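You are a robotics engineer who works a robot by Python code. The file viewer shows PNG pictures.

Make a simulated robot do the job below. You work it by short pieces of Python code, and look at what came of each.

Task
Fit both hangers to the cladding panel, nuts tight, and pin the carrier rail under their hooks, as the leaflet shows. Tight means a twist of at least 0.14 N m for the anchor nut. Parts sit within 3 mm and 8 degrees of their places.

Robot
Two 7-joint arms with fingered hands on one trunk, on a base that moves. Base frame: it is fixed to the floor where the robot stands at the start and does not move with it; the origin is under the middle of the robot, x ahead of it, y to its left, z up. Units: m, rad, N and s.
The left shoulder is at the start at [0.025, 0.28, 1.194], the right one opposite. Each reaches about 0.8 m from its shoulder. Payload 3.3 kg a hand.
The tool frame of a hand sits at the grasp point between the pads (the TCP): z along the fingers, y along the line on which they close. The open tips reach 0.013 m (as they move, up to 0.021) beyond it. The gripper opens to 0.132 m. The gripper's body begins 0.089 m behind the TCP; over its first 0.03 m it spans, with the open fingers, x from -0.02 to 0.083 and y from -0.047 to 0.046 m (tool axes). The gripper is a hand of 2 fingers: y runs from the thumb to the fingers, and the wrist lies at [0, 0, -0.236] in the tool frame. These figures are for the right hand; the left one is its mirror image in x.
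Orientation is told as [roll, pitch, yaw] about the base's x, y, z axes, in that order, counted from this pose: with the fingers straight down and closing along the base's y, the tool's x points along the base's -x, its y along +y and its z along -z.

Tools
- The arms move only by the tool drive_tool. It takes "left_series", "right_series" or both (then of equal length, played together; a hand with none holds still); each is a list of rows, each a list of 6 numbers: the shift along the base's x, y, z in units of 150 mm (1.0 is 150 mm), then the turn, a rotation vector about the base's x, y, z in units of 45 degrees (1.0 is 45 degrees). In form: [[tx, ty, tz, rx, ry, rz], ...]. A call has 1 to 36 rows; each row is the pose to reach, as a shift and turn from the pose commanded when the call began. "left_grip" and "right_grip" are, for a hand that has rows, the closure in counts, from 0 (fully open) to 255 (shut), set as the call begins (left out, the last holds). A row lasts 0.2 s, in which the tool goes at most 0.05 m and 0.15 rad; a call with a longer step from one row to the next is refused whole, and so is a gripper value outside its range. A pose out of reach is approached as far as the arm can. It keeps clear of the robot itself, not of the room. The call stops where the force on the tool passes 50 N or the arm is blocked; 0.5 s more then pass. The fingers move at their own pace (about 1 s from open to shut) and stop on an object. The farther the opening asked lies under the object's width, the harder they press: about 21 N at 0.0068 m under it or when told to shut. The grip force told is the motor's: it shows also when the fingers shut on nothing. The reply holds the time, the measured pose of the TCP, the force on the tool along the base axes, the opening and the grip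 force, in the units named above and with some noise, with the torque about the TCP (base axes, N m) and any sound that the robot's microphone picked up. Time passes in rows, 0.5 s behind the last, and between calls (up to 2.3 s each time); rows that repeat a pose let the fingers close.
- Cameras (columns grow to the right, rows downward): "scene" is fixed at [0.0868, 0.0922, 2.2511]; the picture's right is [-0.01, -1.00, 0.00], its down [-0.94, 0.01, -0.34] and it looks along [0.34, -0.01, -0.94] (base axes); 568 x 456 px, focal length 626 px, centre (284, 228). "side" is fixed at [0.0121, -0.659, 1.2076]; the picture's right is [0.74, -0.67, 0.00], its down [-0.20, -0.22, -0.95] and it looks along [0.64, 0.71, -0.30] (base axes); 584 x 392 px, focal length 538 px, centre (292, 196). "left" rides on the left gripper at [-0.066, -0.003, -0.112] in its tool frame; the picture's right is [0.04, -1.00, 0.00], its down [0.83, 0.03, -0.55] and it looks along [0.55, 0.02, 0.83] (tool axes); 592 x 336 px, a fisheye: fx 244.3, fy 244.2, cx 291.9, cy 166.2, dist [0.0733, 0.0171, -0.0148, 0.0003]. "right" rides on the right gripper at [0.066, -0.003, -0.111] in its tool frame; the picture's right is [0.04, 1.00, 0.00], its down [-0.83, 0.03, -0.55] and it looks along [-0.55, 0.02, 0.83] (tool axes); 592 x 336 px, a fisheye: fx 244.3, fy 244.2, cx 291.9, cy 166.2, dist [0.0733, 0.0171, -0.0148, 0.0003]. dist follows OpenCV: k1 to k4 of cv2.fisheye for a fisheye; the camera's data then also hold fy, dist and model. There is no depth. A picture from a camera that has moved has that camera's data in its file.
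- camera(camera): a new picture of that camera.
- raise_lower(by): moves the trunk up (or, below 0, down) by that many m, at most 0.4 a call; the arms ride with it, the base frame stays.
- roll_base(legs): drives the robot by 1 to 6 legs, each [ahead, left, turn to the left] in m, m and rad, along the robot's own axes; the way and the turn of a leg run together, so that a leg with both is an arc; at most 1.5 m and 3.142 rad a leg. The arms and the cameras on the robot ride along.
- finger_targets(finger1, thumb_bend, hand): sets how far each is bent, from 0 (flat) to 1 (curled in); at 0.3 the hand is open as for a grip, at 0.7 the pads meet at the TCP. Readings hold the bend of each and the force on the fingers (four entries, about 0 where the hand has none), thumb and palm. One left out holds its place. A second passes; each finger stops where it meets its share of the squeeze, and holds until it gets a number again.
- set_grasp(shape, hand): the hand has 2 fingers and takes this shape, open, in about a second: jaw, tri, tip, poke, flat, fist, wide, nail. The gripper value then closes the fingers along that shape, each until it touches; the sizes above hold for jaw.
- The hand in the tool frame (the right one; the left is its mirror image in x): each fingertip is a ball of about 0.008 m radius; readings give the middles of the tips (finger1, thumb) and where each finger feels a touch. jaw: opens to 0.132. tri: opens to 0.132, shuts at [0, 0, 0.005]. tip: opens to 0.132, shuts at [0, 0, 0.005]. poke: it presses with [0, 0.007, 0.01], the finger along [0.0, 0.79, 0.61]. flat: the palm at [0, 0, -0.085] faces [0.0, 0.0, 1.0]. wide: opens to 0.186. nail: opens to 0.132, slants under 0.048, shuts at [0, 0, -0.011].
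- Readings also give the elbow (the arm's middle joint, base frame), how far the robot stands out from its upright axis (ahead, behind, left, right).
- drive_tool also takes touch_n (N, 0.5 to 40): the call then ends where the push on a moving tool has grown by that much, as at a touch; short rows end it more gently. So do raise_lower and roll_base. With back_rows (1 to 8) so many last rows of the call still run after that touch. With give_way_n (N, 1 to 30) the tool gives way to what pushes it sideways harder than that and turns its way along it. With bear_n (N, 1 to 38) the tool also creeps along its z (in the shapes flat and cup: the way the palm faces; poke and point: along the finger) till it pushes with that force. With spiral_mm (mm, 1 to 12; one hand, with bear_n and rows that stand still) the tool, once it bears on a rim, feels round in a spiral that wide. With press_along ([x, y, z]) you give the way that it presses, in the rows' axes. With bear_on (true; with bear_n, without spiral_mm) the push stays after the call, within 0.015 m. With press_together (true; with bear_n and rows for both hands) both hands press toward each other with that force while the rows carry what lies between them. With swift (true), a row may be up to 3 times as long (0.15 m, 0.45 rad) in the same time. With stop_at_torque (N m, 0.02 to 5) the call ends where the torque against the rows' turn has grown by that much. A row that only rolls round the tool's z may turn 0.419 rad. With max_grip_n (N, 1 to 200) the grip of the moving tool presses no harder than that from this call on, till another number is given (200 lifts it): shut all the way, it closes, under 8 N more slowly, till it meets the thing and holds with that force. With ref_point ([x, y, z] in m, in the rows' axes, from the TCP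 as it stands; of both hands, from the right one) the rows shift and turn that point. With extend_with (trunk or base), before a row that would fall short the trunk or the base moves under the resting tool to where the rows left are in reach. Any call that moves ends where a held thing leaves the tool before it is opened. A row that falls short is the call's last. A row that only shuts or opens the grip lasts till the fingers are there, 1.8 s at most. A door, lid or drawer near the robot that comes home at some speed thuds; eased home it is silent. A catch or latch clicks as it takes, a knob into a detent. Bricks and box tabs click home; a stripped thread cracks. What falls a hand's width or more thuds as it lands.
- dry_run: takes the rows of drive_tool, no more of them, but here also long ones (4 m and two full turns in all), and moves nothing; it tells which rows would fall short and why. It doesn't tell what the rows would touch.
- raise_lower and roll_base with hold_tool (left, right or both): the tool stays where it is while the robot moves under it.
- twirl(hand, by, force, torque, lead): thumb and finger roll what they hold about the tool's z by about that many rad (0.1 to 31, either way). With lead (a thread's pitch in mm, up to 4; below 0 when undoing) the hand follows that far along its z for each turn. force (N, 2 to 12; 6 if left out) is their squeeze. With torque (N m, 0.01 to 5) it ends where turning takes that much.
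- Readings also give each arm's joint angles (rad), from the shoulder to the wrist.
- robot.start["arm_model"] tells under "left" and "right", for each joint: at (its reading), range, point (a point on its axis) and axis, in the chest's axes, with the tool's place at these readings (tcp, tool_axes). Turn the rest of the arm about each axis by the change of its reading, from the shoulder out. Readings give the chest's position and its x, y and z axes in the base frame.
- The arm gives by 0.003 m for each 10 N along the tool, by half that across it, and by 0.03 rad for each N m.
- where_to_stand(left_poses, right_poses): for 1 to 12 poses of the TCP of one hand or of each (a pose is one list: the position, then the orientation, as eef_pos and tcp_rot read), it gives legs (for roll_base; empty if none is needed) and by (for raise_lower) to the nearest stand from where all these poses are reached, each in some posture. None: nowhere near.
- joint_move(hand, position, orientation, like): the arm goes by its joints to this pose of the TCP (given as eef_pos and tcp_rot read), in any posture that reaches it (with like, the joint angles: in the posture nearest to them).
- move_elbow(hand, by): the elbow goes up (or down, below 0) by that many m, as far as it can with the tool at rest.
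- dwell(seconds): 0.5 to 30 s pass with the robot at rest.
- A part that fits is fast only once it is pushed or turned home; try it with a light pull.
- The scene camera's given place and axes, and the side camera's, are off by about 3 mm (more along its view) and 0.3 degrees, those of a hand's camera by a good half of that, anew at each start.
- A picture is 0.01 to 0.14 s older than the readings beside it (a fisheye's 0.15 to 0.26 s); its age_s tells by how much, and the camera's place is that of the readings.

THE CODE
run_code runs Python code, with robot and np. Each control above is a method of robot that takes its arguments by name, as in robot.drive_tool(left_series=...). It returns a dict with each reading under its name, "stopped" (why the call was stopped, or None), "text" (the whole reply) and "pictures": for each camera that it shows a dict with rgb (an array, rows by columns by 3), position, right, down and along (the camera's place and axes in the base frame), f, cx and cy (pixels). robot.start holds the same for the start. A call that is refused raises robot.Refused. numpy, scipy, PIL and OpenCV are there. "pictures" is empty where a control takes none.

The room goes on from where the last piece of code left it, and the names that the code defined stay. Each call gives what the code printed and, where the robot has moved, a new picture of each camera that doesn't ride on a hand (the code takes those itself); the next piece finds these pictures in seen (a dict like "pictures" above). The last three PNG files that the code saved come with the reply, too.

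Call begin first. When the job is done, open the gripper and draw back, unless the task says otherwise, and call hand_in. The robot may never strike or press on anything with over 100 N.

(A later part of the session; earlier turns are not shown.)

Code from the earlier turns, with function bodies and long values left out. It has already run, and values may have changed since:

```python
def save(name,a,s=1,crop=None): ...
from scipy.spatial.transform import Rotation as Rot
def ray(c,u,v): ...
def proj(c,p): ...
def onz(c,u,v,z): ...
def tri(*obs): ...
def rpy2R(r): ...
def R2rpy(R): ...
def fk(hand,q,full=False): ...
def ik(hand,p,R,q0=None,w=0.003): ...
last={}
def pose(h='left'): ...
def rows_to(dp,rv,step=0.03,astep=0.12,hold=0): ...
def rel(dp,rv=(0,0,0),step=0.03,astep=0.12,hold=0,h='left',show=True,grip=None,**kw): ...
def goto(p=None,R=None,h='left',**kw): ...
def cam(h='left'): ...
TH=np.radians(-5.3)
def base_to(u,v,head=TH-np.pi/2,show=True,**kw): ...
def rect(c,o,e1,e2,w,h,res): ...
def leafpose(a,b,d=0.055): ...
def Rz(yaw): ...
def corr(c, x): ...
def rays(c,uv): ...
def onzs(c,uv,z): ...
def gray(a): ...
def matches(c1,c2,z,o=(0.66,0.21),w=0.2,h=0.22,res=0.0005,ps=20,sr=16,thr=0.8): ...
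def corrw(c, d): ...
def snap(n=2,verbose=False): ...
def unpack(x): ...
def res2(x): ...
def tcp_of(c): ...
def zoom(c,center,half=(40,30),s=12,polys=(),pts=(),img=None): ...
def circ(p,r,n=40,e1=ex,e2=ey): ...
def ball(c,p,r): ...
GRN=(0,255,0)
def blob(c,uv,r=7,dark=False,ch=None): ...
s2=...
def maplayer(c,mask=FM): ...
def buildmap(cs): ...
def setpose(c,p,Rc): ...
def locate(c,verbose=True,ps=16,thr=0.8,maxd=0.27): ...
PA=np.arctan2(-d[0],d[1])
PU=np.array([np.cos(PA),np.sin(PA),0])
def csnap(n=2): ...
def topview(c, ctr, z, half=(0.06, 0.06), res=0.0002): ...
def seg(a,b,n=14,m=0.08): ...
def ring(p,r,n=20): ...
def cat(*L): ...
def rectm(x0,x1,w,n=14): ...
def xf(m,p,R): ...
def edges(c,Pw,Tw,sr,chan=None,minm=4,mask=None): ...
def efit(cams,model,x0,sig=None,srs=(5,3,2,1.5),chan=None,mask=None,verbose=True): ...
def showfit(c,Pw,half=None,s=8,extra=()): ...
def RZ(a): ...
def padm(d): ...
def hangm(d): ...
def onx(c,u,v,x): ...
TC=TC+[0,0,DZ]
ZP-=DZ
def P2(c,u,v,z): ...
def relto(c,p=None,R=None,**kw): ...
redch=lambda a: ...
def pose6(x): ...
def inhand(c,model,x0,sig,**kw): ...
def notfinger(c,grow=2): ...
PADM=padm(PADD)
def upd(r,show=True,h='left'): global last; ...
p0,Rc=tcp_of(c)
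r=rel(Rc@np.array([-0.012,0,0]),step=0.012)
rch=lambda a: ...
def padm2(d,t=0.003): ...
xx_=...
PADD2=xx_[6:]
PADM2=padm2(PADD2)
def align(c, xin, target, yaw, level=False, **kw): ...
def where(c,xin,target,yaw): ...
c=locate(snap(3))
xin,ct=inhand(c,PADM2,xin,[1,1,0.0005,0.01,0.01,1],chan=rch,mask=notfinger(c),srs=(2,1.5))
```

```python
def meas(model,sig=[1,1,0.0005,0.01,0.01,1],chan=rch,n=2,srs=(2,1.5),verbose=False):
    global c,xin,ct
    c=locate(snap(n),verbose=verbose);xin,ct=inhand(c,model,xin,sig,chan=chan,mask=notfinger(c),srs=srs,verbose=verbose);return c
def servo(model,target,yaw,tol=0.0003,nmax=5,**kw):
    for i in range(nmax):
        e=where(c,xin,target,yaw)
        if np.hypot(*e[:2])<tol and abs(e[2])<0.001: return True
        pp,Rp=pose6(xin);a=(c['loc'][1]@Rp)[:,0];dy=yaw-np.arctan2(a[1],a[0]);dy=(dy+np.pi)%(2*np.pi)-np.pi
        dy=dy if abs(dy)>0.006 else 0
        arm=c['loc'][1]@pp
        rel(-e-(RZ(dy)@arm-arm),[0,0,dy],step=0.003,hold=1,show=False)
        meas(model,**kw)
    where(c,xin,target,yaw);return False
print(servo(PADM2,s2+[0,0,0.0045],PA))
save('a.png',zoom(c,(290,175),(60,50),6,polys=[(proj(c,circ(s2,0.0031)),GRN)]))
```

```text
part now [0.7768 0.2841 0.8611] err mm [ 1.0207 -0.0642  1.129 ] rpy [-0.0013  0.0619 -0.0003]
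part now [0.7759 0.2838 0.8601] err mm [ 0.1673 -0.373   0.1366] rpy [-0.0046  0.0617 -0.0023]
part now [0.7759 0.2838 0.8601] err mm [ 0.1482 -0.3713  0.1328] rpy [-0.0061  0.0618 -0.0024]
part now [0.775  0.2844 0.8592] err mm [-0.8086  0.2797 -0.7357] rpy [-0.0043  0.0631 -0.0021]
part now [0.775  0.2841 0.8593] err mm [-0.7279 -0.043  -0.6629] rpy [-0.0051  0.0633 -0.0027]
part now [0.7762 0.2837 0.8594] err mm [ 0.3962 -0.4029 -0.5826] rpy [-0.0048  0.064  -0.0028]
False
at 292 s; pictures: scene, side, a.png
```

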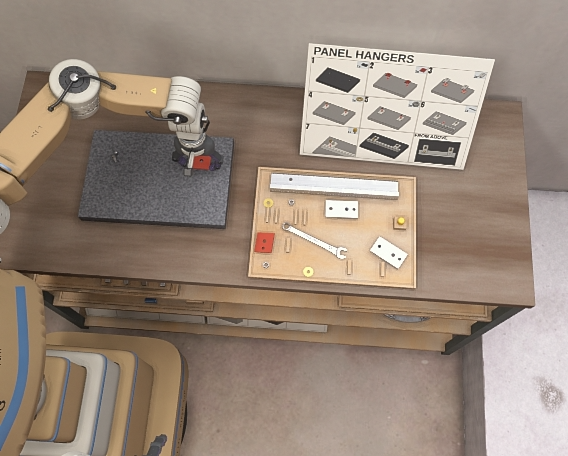

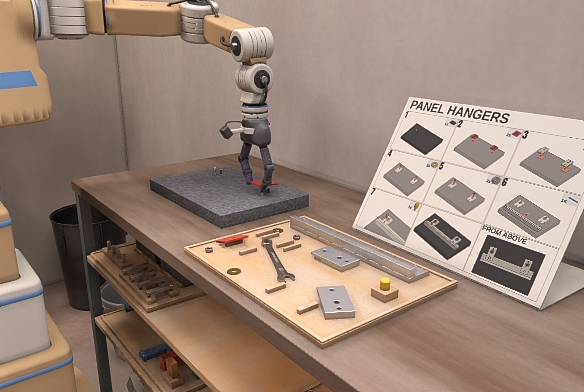

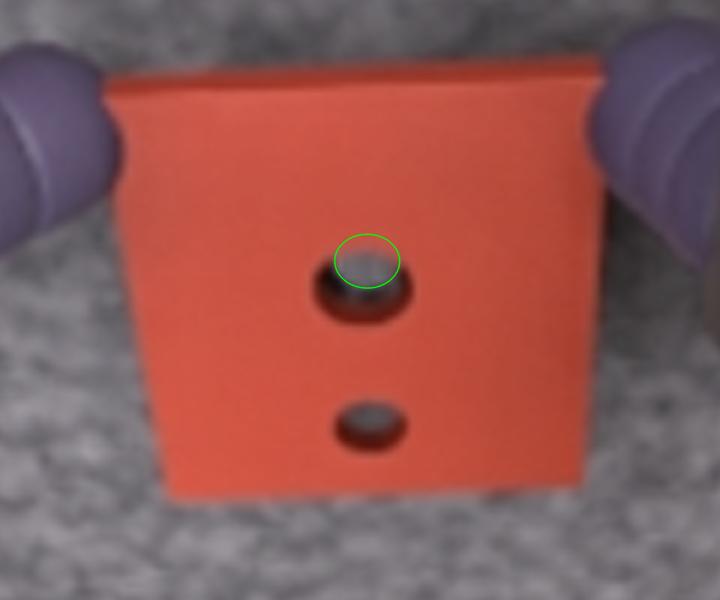

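```python
def descend(model,axis,yaw,zs,gain=0.6,touch=2.0,**kw):
    for z in zs:
        e=where(c,xin,np.r_[axis[:2],z],yaw)
        r=rel([-gain*e[0],-gain*e[1],-e[2]],step=0.0015,touch_n=touch,show=False)
        meas(model,**kw)
        if r['stopped']: break
    where(c,xin,np.r_[axis[:2],z],yaw);print(last['left_wrist_force'],last['left_width'])
descend(PADM2,s2,PA,[0.8545,0.849,0.845],sig=[1,1,0.002,0.02,0.05,1],srs=(3,2,1.5))
save('a.png',zoom(c,(290,175),(60,50),8))
```

```text
part now [0.7762 0.2837 0.8594] err mm [ 0.3962 -0.4029  4.8624] rpy [-0.0048  0.064  -0.0028]
part now [0.7754 0.2834 0.8556] err mm [-0.3422 -0.7075  6.5878] rpy [-0.0056  0.0687 -0.0003]
part now [0.7758 0.2835 0.8478] err mm [ 0.0026 -0.6172  2.8184] rpy [-0.0012  0.0701  0.0007]
part now [0.7759 0.2845 0.8455] err mm [0.148  0.361  0.4576] rpy [-0.0104  0.0744 -0.0043]
[-0.6, 0.4, -0.3] 0.0416
at 298 s; pictures: scene, side, a.png
```

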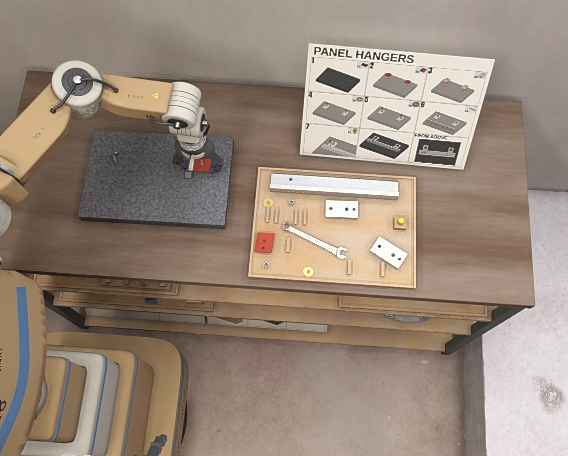

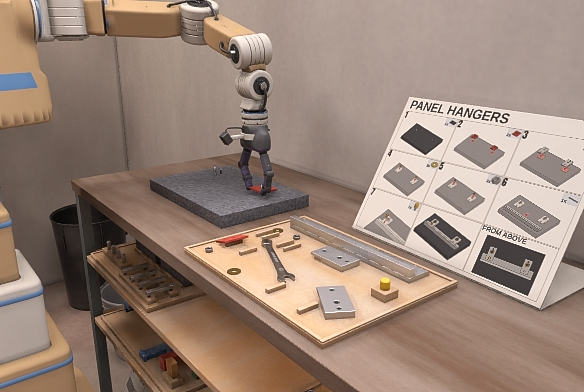

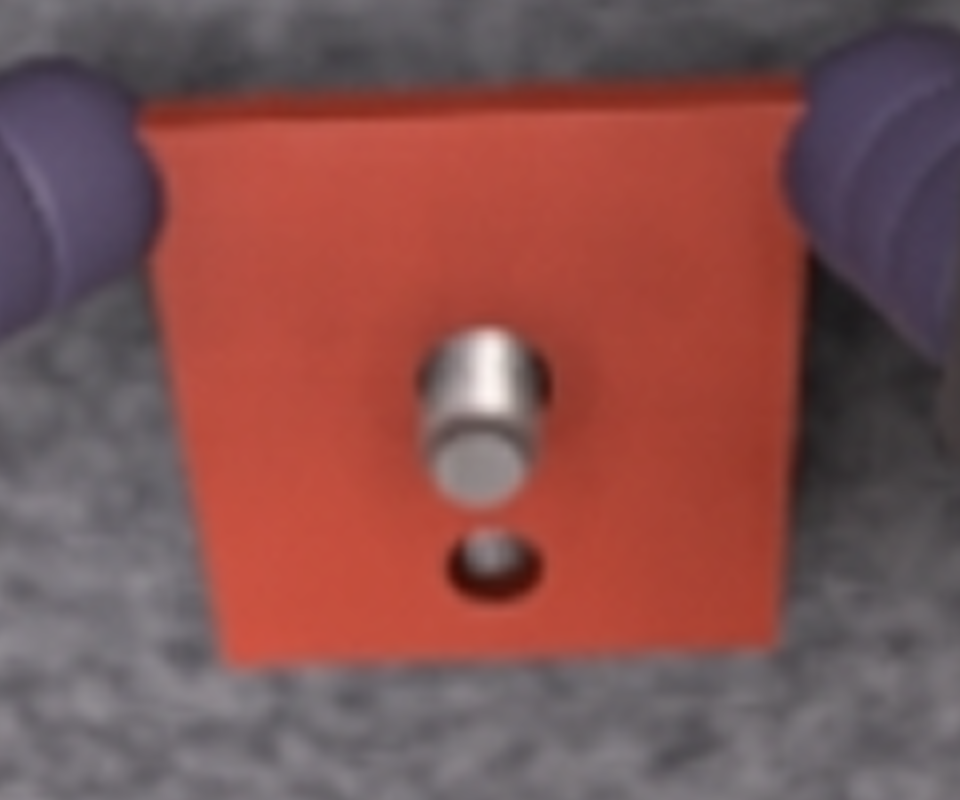

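```python
descend(PADM2,s2,PA,[0.837],sig=[1,1,0.002,0.02,0.05,1],srs=(3,2,1.5))
print(c['loc'][0])
save('a.png',zoom(c,(290,175),(60,50),6))
r=rel([0,0,0],grip=150,hold=4)
r=rel([0,0,0.035],step=0.01)
c=locate(snap())
x=efit([c],lambda x:xf(PADM2,x[:3],Rot.from_euler('xyz',x[3:]).as_matrix()),[*s2[:2],ZP+0.003,0,0,PA],chan=rch)
print(x[:3]-[*s2[:2],ZP],x[3:]-[0,0,PA])
save('b.png',zoom(c,proj(c,[*s2[:2],ZP]),(60,50),8));save('c.png',cam('side')['rgb'],10,(230,165,310,215))
```

```text
part now [0.7759 0.2845 0.8455] err mm [0.148  0.361  8.4576] rpy [-0.0104  0.0744 -0.0043]
t 299.6 p [0.7604, 0.2854, 0.8438] rot [-0.001, -0.002, 3.063] F [-0.7, 0.5, 1.0] T [-0.02, -0.01, 0.02] w 0.0417 g 7.6
    ["stopped in row 6 (left hand): the force on the tool changed by as much as was asked; the commanded pose now lies on the row's line, as far along as the tool got"]
part now [0.7775 0.2846 0.8405] err mm [1.7665 0.4074 3.4996] rpy [-0.0049  0.1149 -0.0007]
[-1.3, -0.4, 1.2] 0.0417
[0.7593 0.2858 0.8437]
t 302.4 p [0.76, 0.2859, 0.8453] rot [0.001, -0.002, 3.063] F [0.5, -0.8, 1.4] T [-0.02, -0.01, -0.02] w 0.0544 g 0.0
t 303.6 p [0.7603, 0.2873, 0.8784] rot [-0.001, -0.002, 3.063] F [-0.1, 0.7, -0.5] T [0.01, 0.04, 0.0] w 0.054 g 0.1
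loc n 703 med 0.032 tcp [0.7597 0.2865 0.8791] [ 0.0016 -0.0021  3.0618] read-loc [ 0.6174  0.7738 -1.0639]
fit n 94 / 96 med px 0.15 inl 0.78 [ 0.7773  0.2848  0.834  -0.0135  0.0534 -0.0965]
[0.0015 0.0006 0.004 ] [-0.0135  0.0534 -0.0169]
at 305 s; pictures: scene, side, a.png, b.png, c.png
```

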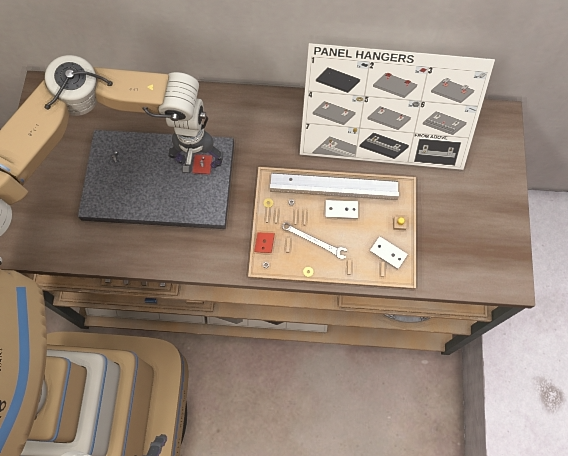

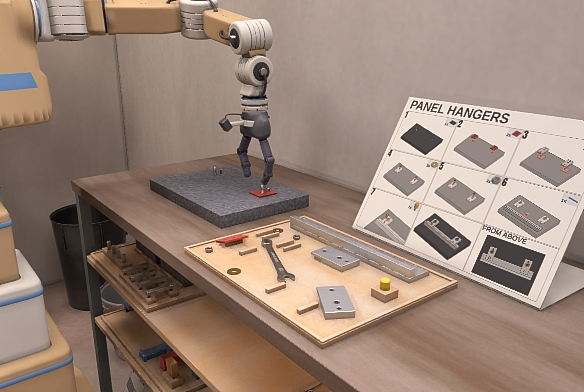

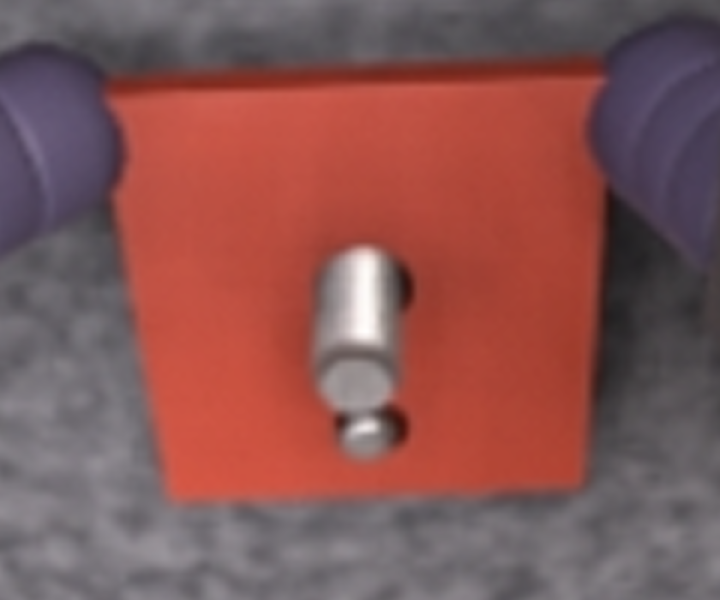

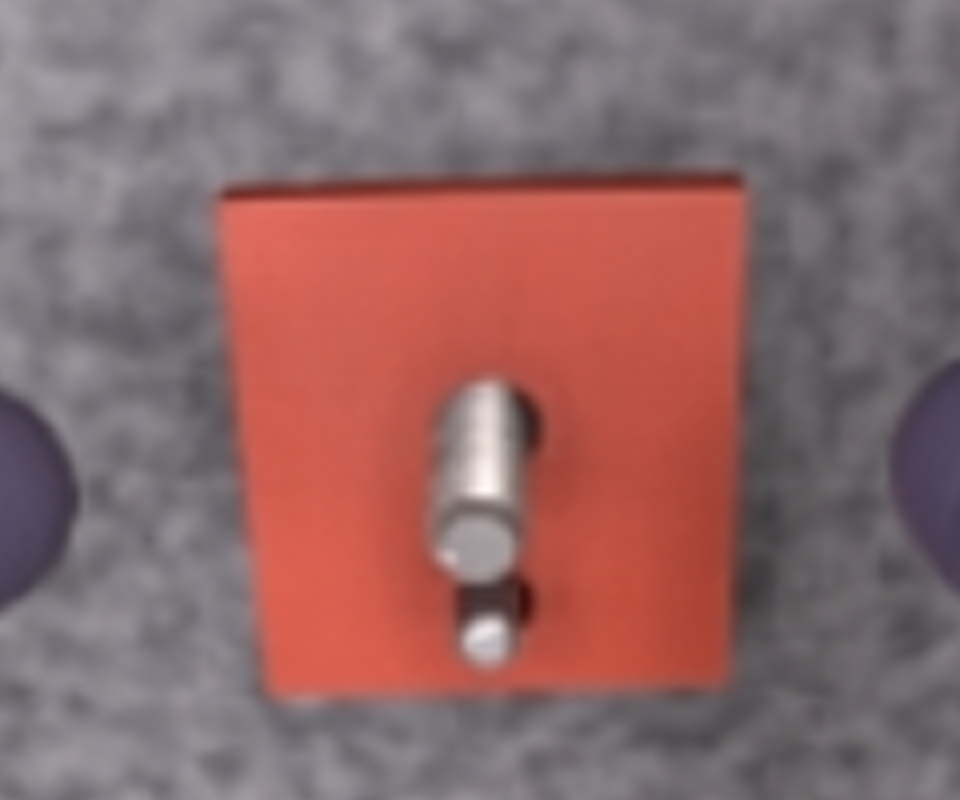

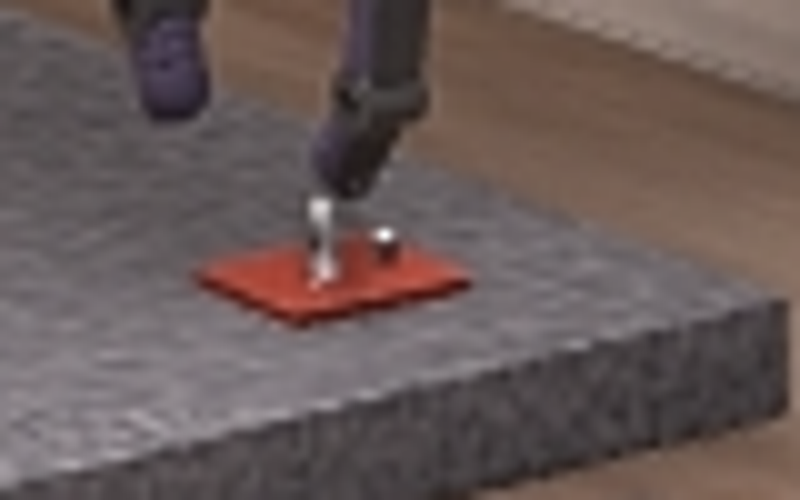

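```python
goto([0.70,0.27,0.90],step=0.02)
base_to(0.155,0.56)
lp=[]
for yaw in [np.pi,np.pi/2,0]:
    goto([0.575,0.125,0.885],Rz(TH+yaw),show=False);lp.append(csnap());print(last['left_joint angles'])
save('a.png',lp[0]['rgb'],2);save('b.png',lp[1]['rgb'],2);save('c.png',lp[2]['rgb'],2)
```

```text
t 305.8 p [0.6992, 0.2704, 0.8995] rot [-0.001, 0.0, 3.063] F [0.1, -0.1, -0.5] T [0.04, 0.0, -0.03] w 0.054 g 0.0
t 308.1 p [0.6844, 0.1383, 0.8998] rot [-0.001, -0.002, 3.065] F [1.0, 0.0, 0.6] T [0.03, 0.0, 0.01] w 0.054 g 0.0
base u,v,head 0.15552051025010033 0.5612650985867093 -1.652
[1.627, 0.948, -1.813, 1.627, -1.358, 0.009, 2.236]
[1.684, 0.935, -1.908, 1.632, -1.304, 0.047, 0.684]
[1.756, 0.929, -2.025, 1.651, -1.237, 0.077, -0.862]
at 319 s; pictures: scene, side, a.png, b.png, c.png
```

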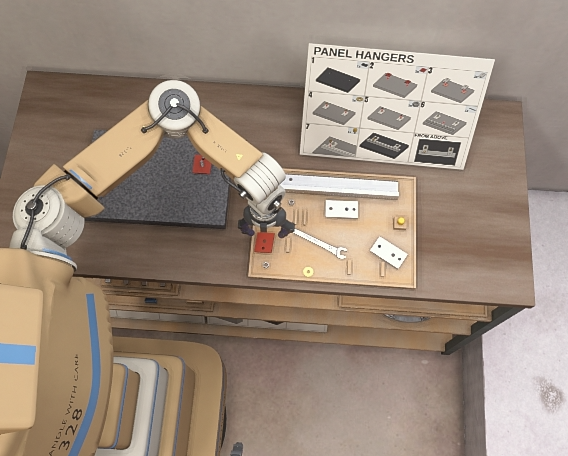

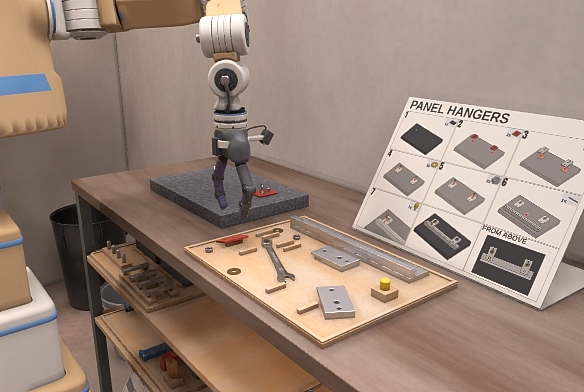

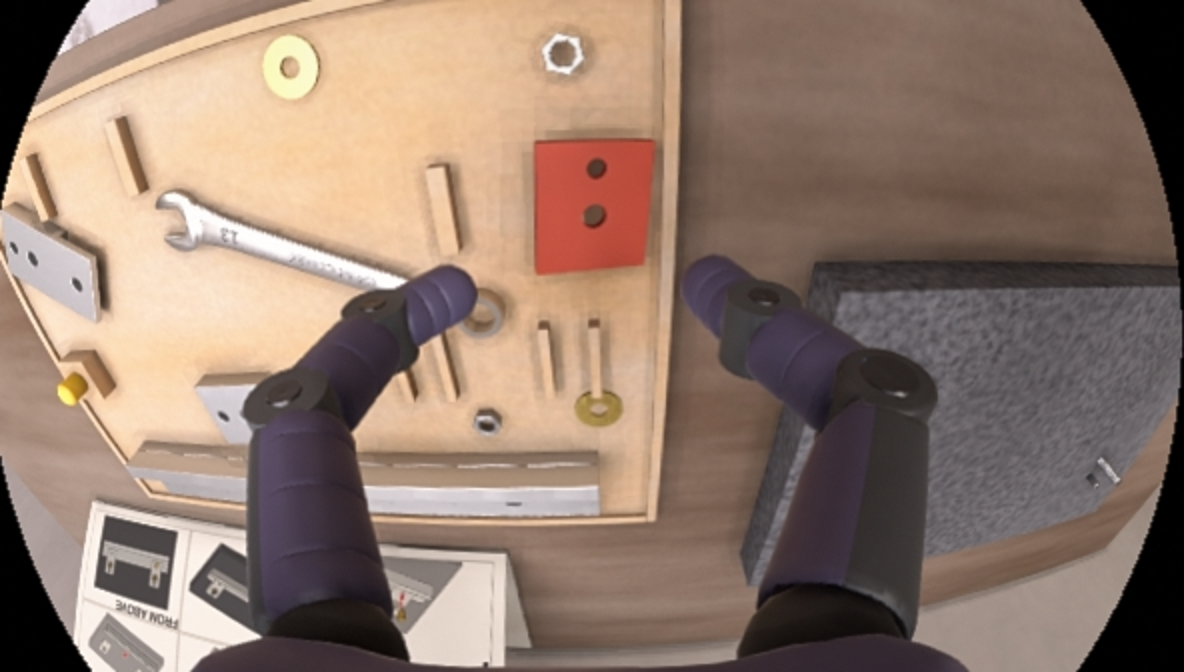

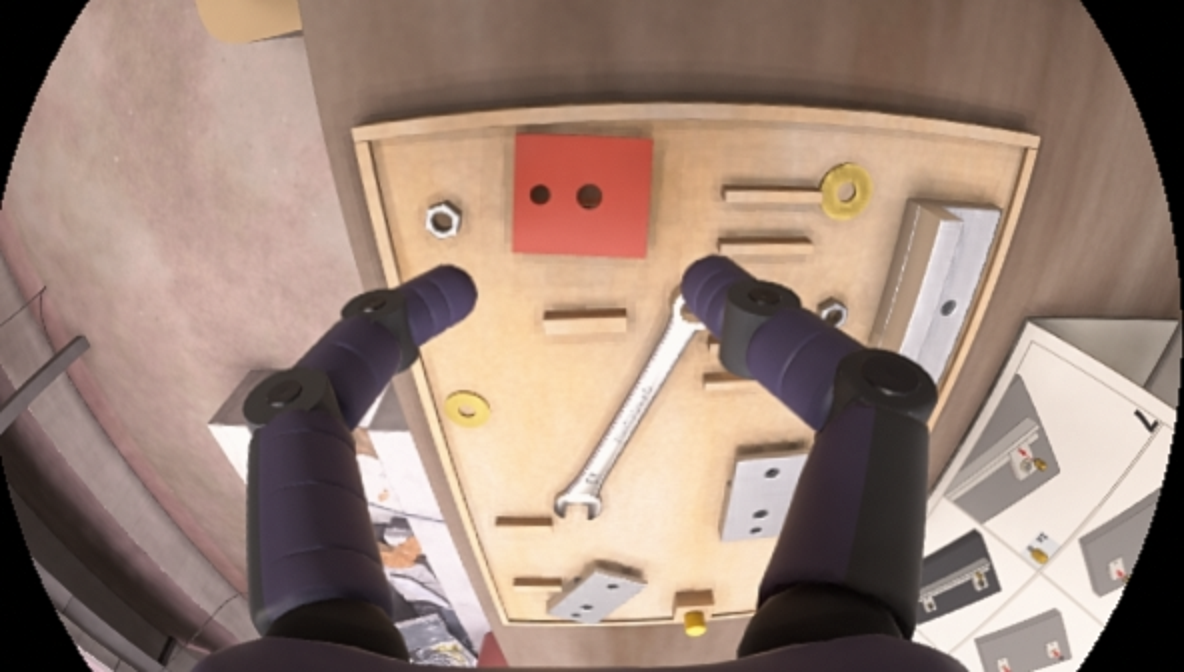

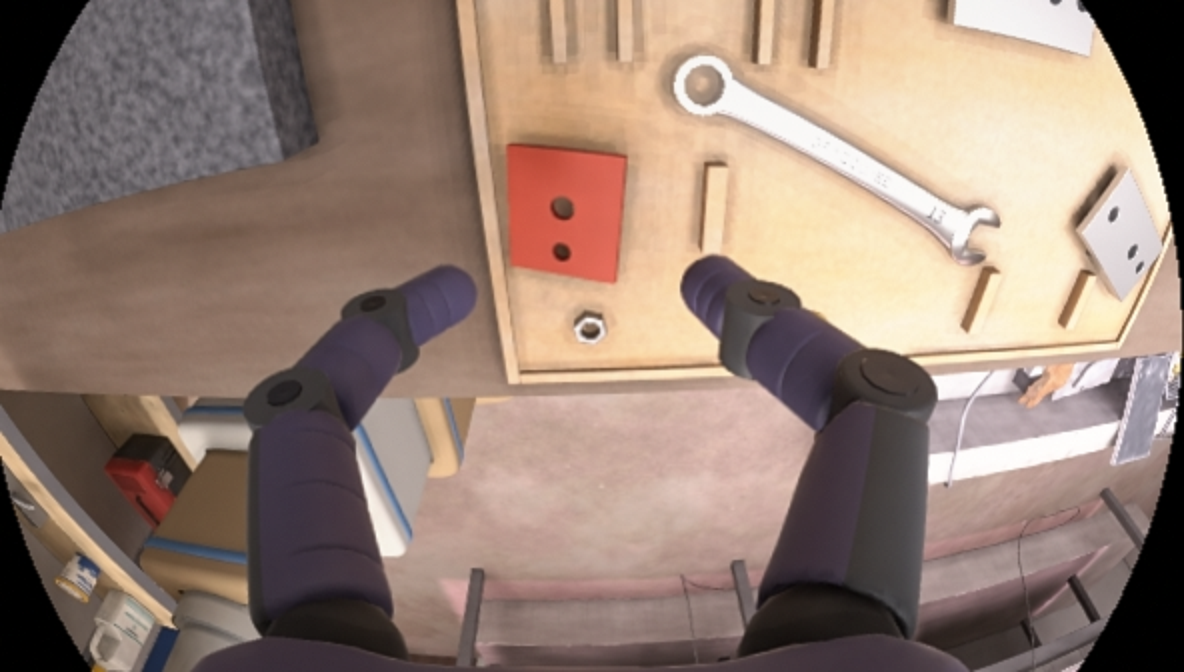

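```python
PADD=np.array([0.0222,0.0282,0.0441,0.0046,0.0037]);PADM=padm(PADD)
def E(x): return Rot.from_euler('xyz',x).as_matrix()
p,e=tri((lp[0],594/2,216/2),(lp[1],589/2,196/2),(lp[2],562/2,208/2));print(p,e)
for cc in lp:
    x=efit([cc],lambda x:xf(PADM,x[:3],E(x[3:])),[*p,0.3,0,np.pi-0.12],srs=(6,4,3,2,1.5),chan=rch)
x=efit(lp,lambda x:xf(PADM,x[:3],E(x[3:])),x,chan=rch)
save('a.png',np.hstack([showfit(cc,xf(PADM,x[:3],E(x[3:]))[0],(45,45),5) for cc in lp]))
Rp=E(x[3:]);print(Rp)
for a in [(-0.0222,0.022),(-0.0222,-0.022),(0.0282,0.022),(0.0282,-0.022),(-0.0222,0),(0.0282,0)]: print(a,x[:3]+Rp@[*a,0])
print('nut',tri((lp[0],563/2,54/2),(lp[1],443/2,219/2),(lp[2],590/2,328/2)))
print('rib',tri((lp[0],438/2,167/2),(lp[1],544/2,327/2)),tri((lp[0],450/2,251/2),(lp[1],626/2,327/2),(lp[2],716/2,169/2)))
```

```text
[0.5777 0.1302 0.8199] [0.0008, 0.0008, 0.0002]
fit n 93 / 96 med px 0.2 inl 0.95 [ 0.5783  0.1307  0.8146  0.2687 -0.0145  2.9737]
fit n 85 / 96 med px 0.19 inl 0.88 [0.5777 0.1289 0.8169 0.1    0.0288 2.979 ]
fit n 89 / 96 med px 0.11 inl 0.94 [0.5766 0.1306 0.817  0.3053 0.006  2.9755]
fit n 254 / 288 med px 0.3 inl 0.71 [0.5773 0.1306 0.8192 0.3207 0.0328 2.9856]
[[-0.9873 -0.1576  0.0182]
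 [ 0.1552 -0.9359  0.3163]
 [-0.0328  0.3151  0.9485]]
(-0.0222, 0.022) [0.5958 0.1066 0.8268]
(-0.0222, -0.022) [0.6027 0.1478 0.813 ]
(0.0282, 0.022) [0.546  0.1144 0.8252]
(0.0282, -0.022) [0.553  0.1556 0.8113]
(-0.0222, 0) [0.5993 0.1272 0.8199]
(0.0282, 0) [0.5495 0.135  0.8183]
nut (array([0.519 , 0.1269, 0.813 ]), [0.0008, 0.0008, 0.0004])
rib (array([0.5511, 0.0753, 0.8174]), [0.0014, 0.0014]) (array([0.5855, 0.0714, 0.8176]), [0.0016, 0.002, 0.0005])
at 319 s; pictures: a.png
```

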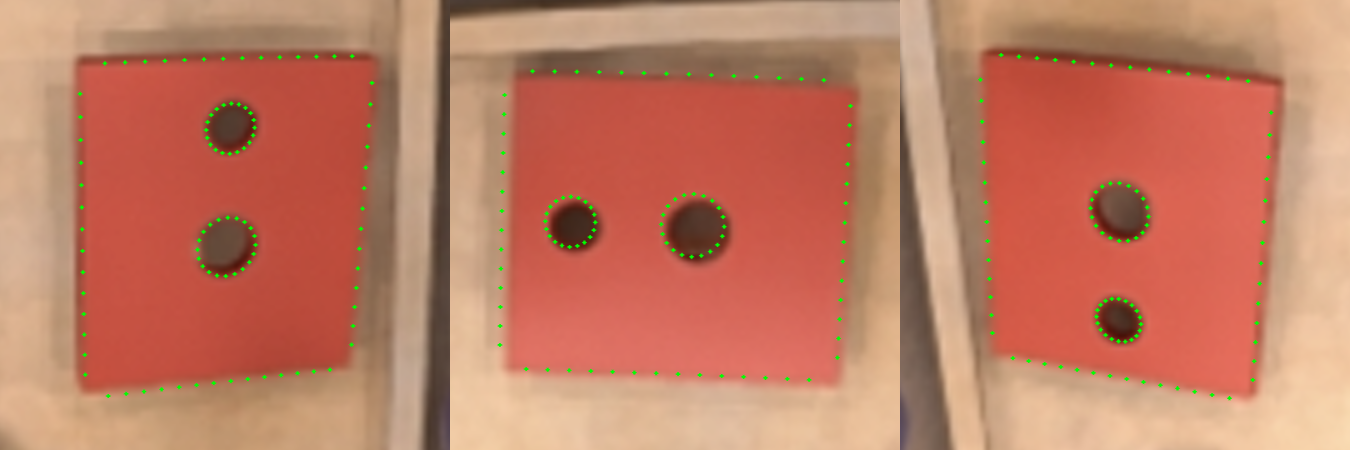

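```python
Rp=E([0.32,0.01,2.979]);pp=np.array([0.5775,0.1305,0.8195])
Rt=np.stack([-Rp[:,1],-Rp[:,0],-Rp[:,2]],1)
gp=pp+Rp@[0.003,0.006,-0.0015]   # between the tips
tgt=gp-Rt[:,2]*0.005-Rt[:,2]*0.03
p0,Rc=pose()
print(robot.dry_run(left_series=rows_to(tgt-p0,Rot.from_matrix(Rt@Rc.T).as_rotvec()))['text'])
goto(tgt,Rt);print(last['left_joint angles'])
r=rel([0,0,0],grip=144,hold=3);print(r['left_fingertips'])
c=csnap()
xin=np.array([0.006,0.003,0.0335,0,0,-np.pi/2])
xin,ct=inhand(c,PADM,xin,[1]*6,chan=rch,mask=notfinger(c),srs=(6,4,3,2,1.5))
save('a.png',c['rgb'],2);save('b.png',showfit(ct,xf(PADM,*pose6(xin))[0],(90,55),6))
print(pose6(xin)[1])
```

```text
every row is in reach
left fingertips at the last pose, as now bent (base frame): [[0.609, 0.13, 0.85], [0.54, 0.142, 0.85]]
t 321.8 p [0.5754, 0.1381, 0.8532] rot [0.014, -0.326, -1.743] F [0.0, -0.2, 0.4] T [0.0, -0.04, -0.01] w 0.054 g 0.0
[1.709, 1.19, -2.145, 2.025, -0.874, -0.372, -2.51]
t 322.7 p [0.5753, 0.138, 0.8534] rot [0.012, -0.327, -1.74] F [-1.0, 0.5, -0.3] T [0.01, 0.0, -0.02] w 0.0574 g 0.0
[[-0.0005, 0.0368, 0.0051], [0.0005, -0.0372, 0.0034]]
fit n 96 / 96 med px 0.26 inl 0.77 [ 0.0068  0.0024  0.04   -0.1864  0.0367 -1.5463]
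[[ 0.027  -0.9897 -0.1408]
 [-0.9952 -0.0134 -0.0966]
 [ 0.0937  0.1427 -0.9853]]
at 324 s; pictures: scene, side, a.png, b.png
```

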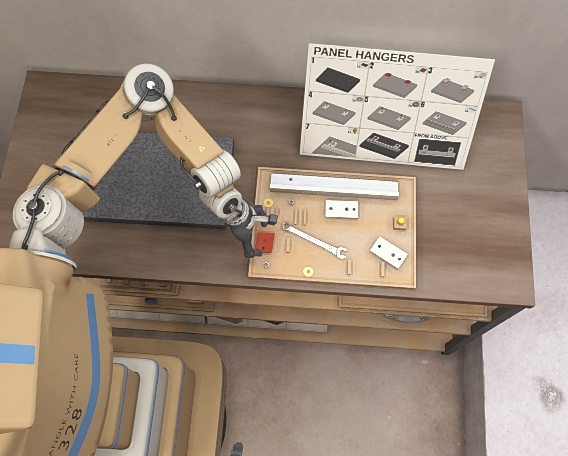

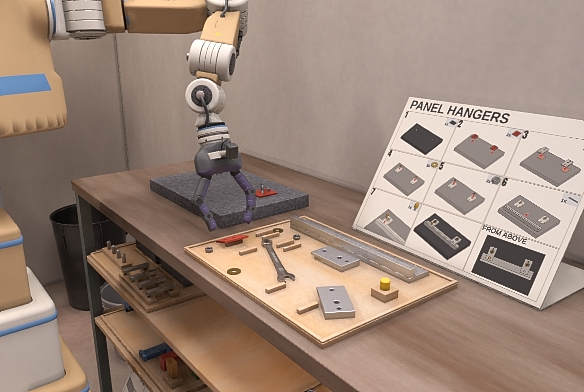

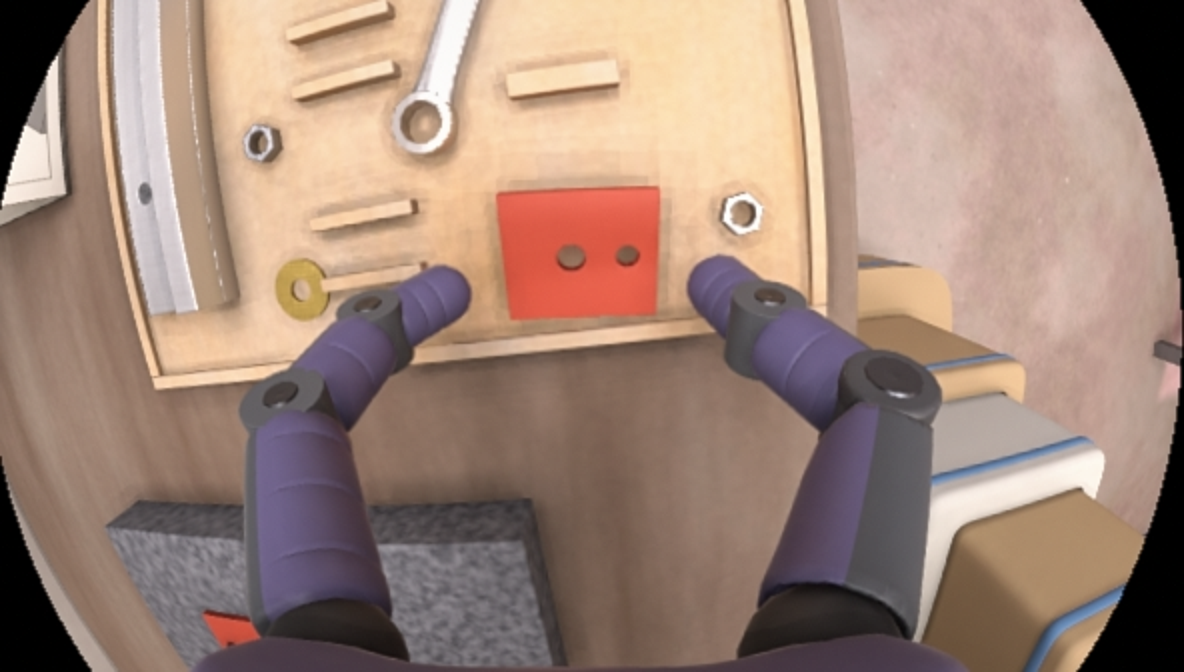

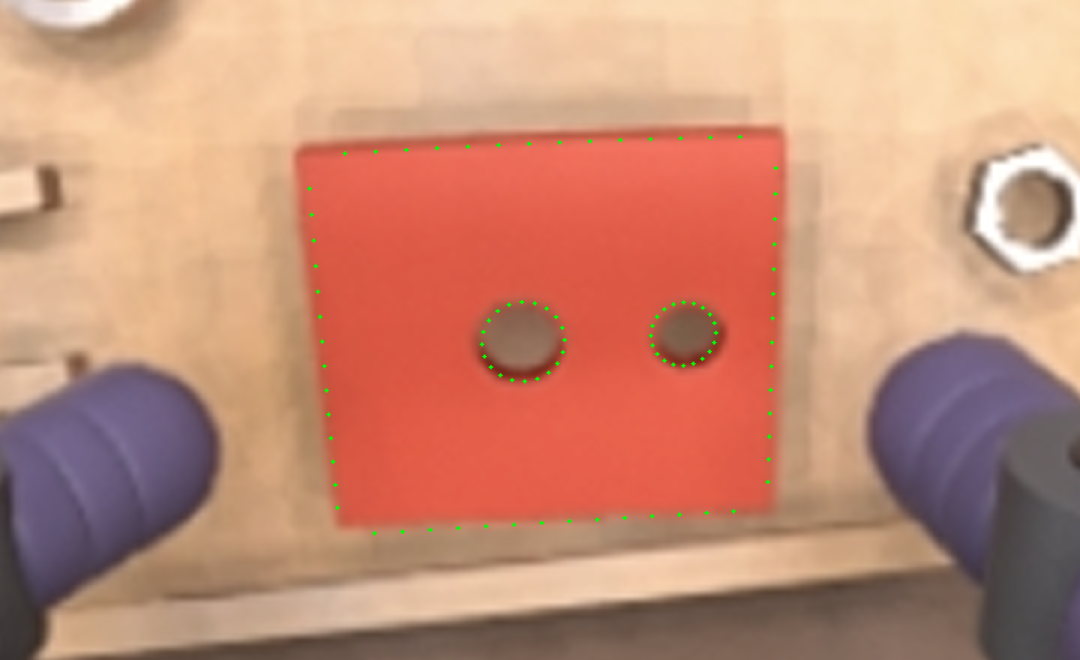

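```python
def boxsil(x0,x1,w,t,camp,n=14):
    # outline of a plate as seen from camp (part frame): lower edges where the side faces the camera
    h=w/2;z=lambda b:-t if b else 0
    a=z(camp[1]<-h);b=z(camp[0]>x1);c_=z(camp[1]>h);d=z(camp[0]<x0)
    return cat(seg((x0,-h,a),(x1,-h,a),n),seg((x1,-h,b),(x1,h,b),n),seg((x1,h,c_),(x0,h,c_),n),seg((x0,h,d),(x0,-h,d),n))
def cam_in_part(xin): pp,Rp=pose6(xin);return Rp.T@(TC-pp)
gch=lambda a:a[...,1]
xin=np.array([0.006,0.003,0.0335,0,0,-np.pi/2])
PS=boxsil(-0.022,0.028,0.044,0.003,cam_in_part(xin))
xin,ct=inhand(c,PS,xin,[1]*6,chan=gch,mask=notfinger(c),srs=(6,4,3,2,1.5));print(pose6(xin)[1])
p0,Rc=tcp_of(c)
rel(Rc@(xin[:3]-[0.006,0.003,0.0135]),step=0.005)
c=csnap();xin[:3]=[0.006,0.003,0.0135]
xin,ct=inhand(c,PS,xin,[1]*6,chan=gch,mask=notfinger(c),srs=(4,3,2,1.5));print(pose6(xin)[1])
save('b.png',showfit(ct,np.vstack([xf(PS,*pose6(xin))[0],xf(PADM,*pose6(xin))[0][56:]]),(100,55),6))
```

```text
fit n 49 / 56 med px 0.15 inl 0.76 [ 0.003   0.0033  0.0302  0.024   0.3047 -1.5978]
[[-0.0557 -0.9836 -0.1717]
 [-0.9777  0.0189  0.2089]
 [-0.2023  0.1795 -0.9627]]
t 324.8 p [0.5718, 0.1292, 0.8405] rot [0.012, -0.325, -1.742] F [-0.5, -0.2, 0.5] T [0.03, 0.02, -0.01] w 0.0574 g 0.1
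fit n 53 / 56 med px 0.22 inl 0.74 [ 0.0078  0.0046  0.016   0.0531  0.1735 -1.5714]
[[-0.0099 -0.9971 -0.076 ]
 [-0.9896 -0.0012  0.1437]
 [-0.1434  0.0766 -0.9867]]
at 326 s; pictures: scene, side, b.png
```

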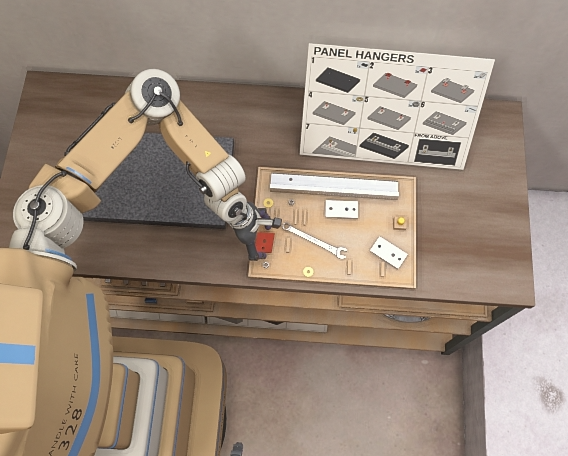

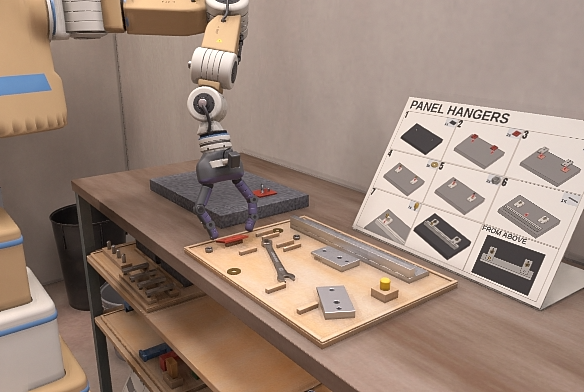

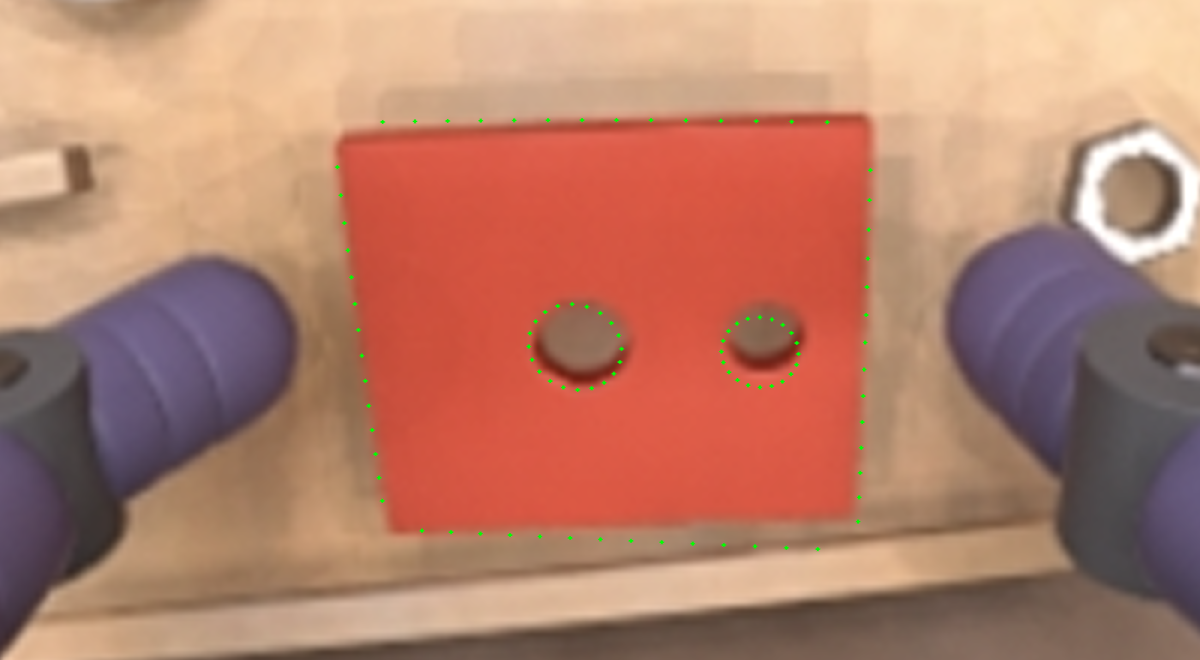

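```python
def padfit(c,x0,sig=[1]*6,on='wood'):
    PS=boxsil(-0.022,0.028,0.044,0.003,cam_in_part(x0));mk=notfinger(c)
    x,ct=inhand(c,PS,x0,sig,chan=redch,mask=mk,srs=(8,6,4,3,2))
    x,ct=inhand(c,PS,x,sig,chan=gch if on=='wood' else rch,mask=mk,srs=(1.5,1.2))
    return x,ct,PS
xin,ct,PS=padfit(c,np.array([0.006,0.003,0.0135,0,0,-np.pi/2]))
print(pose6(xin)[1])
save('b.png',showfit(ct,np.vstack([xf(PS,*pose6(xin))[0],xf(PADM,*pose6(xin))[0][56:]]),(100,55),6))
```

```text
fit n 56 / 56 med px 0.05 inl 1.0 [ 0.0088  0.0039  0.0183 -0.0343  0.0068 -1.5631]
fit n 56 / 56 med px 0.09 inl 1.0 [ 0.0083  0.0039  0.0177 -0.0322  0.017  -1.5643]
[[ 0.0065 -0.9995 -0.0313]
 [-0.9999 -0.0062 -0.0098]
 [ 0.0096  0.0313 -0.9995]]
at 326 s; pictures: b.png
```

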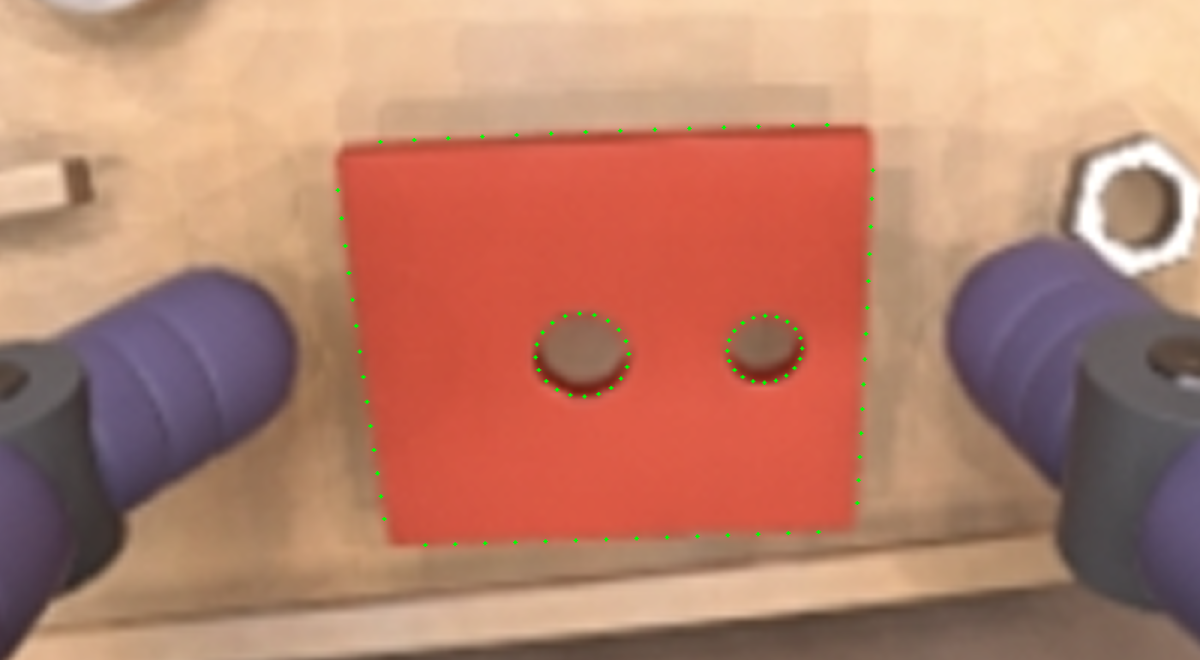

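```python
p0,Rc=tcp_of(c)
r=rel(Rc@(xin[:3]-[0.006,0.003,0.0035]),step=0.002,touch_n=2.5)
c=csnap();xin[:3]=[0.006,0.003,0.0035];xin,ct,PS=padfit(c,xin)
save('a.png',showfit(ct,xf(PS,*pose6(xin))[0],(100,55),5))
if abs(xin[2]-0.0035)<0.0015 and abs(xin[1]-0.003)<0.0015:
    r=rel([0,0,0],hold=8,grip=255,max_grip_n=7.5);print(r['left_fingertips'],r['left_finger forces'])
    r=rel([0,0,0.015],step=0.003)
    c=csnap();xin,ct,PS=padfit(c,xin)
    save('b.png',showfit(ct,xf(PS,*pose6(xin))[0],(100,55),5))
```

```text
t 327.7 p [0.5742, 0.1276, 0.8252] rot [0.012, -0.327, -1.74] F [0.6, 0.1, 0.1] T [0.0, -0.01, 0.04] w 0.0574 g 0.0
fit n 56 / 56 med px 0.06 inl 1.0 [ 0.005   0.0028  0.004  -0.0327  0.0108 -1.564 ]
fit n 56 / 56 med px 0.12 inl 1.0 [ 0.0046  0.0028  0.0035 -0.0328  0.0147 -1.5657]
t 331.4 p [0.5741, 0.1278, 0.8251] rot [0.012, -0.327, -1.742] F [0.2, -0.1, -0.1] T [-0.02, 0.01, -0.01] w 0.0453 g 7.5
[[0.0001, 0.0311, 0.005], [-0.0008, -0.0312, 0.0041]] [7.4, 0.0, 0.0, 0.0, 7.4, 0.0]
t 332.7 p [0.5744, 0.1256, 0.8394] rot [0.012, -0.327, -1.74] F [0.4, -0.7, -0.1] T [-0.01, -0.01, -0.04] w 0.0453 g 7.3
fit n 47 / 56 med px 0.1 inl 1.0 [ 0.0051  0.0027  0.0037 -0.0365  0.0028 -1.5696]
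fit n 37 / 56 med px 0.19 inl 0.89 [ 0.0048  0.0026  0.0029 -0.0711 -0.0019 -1.5662]
at 334 s; pictures: scene, side, a.png, b.png
```

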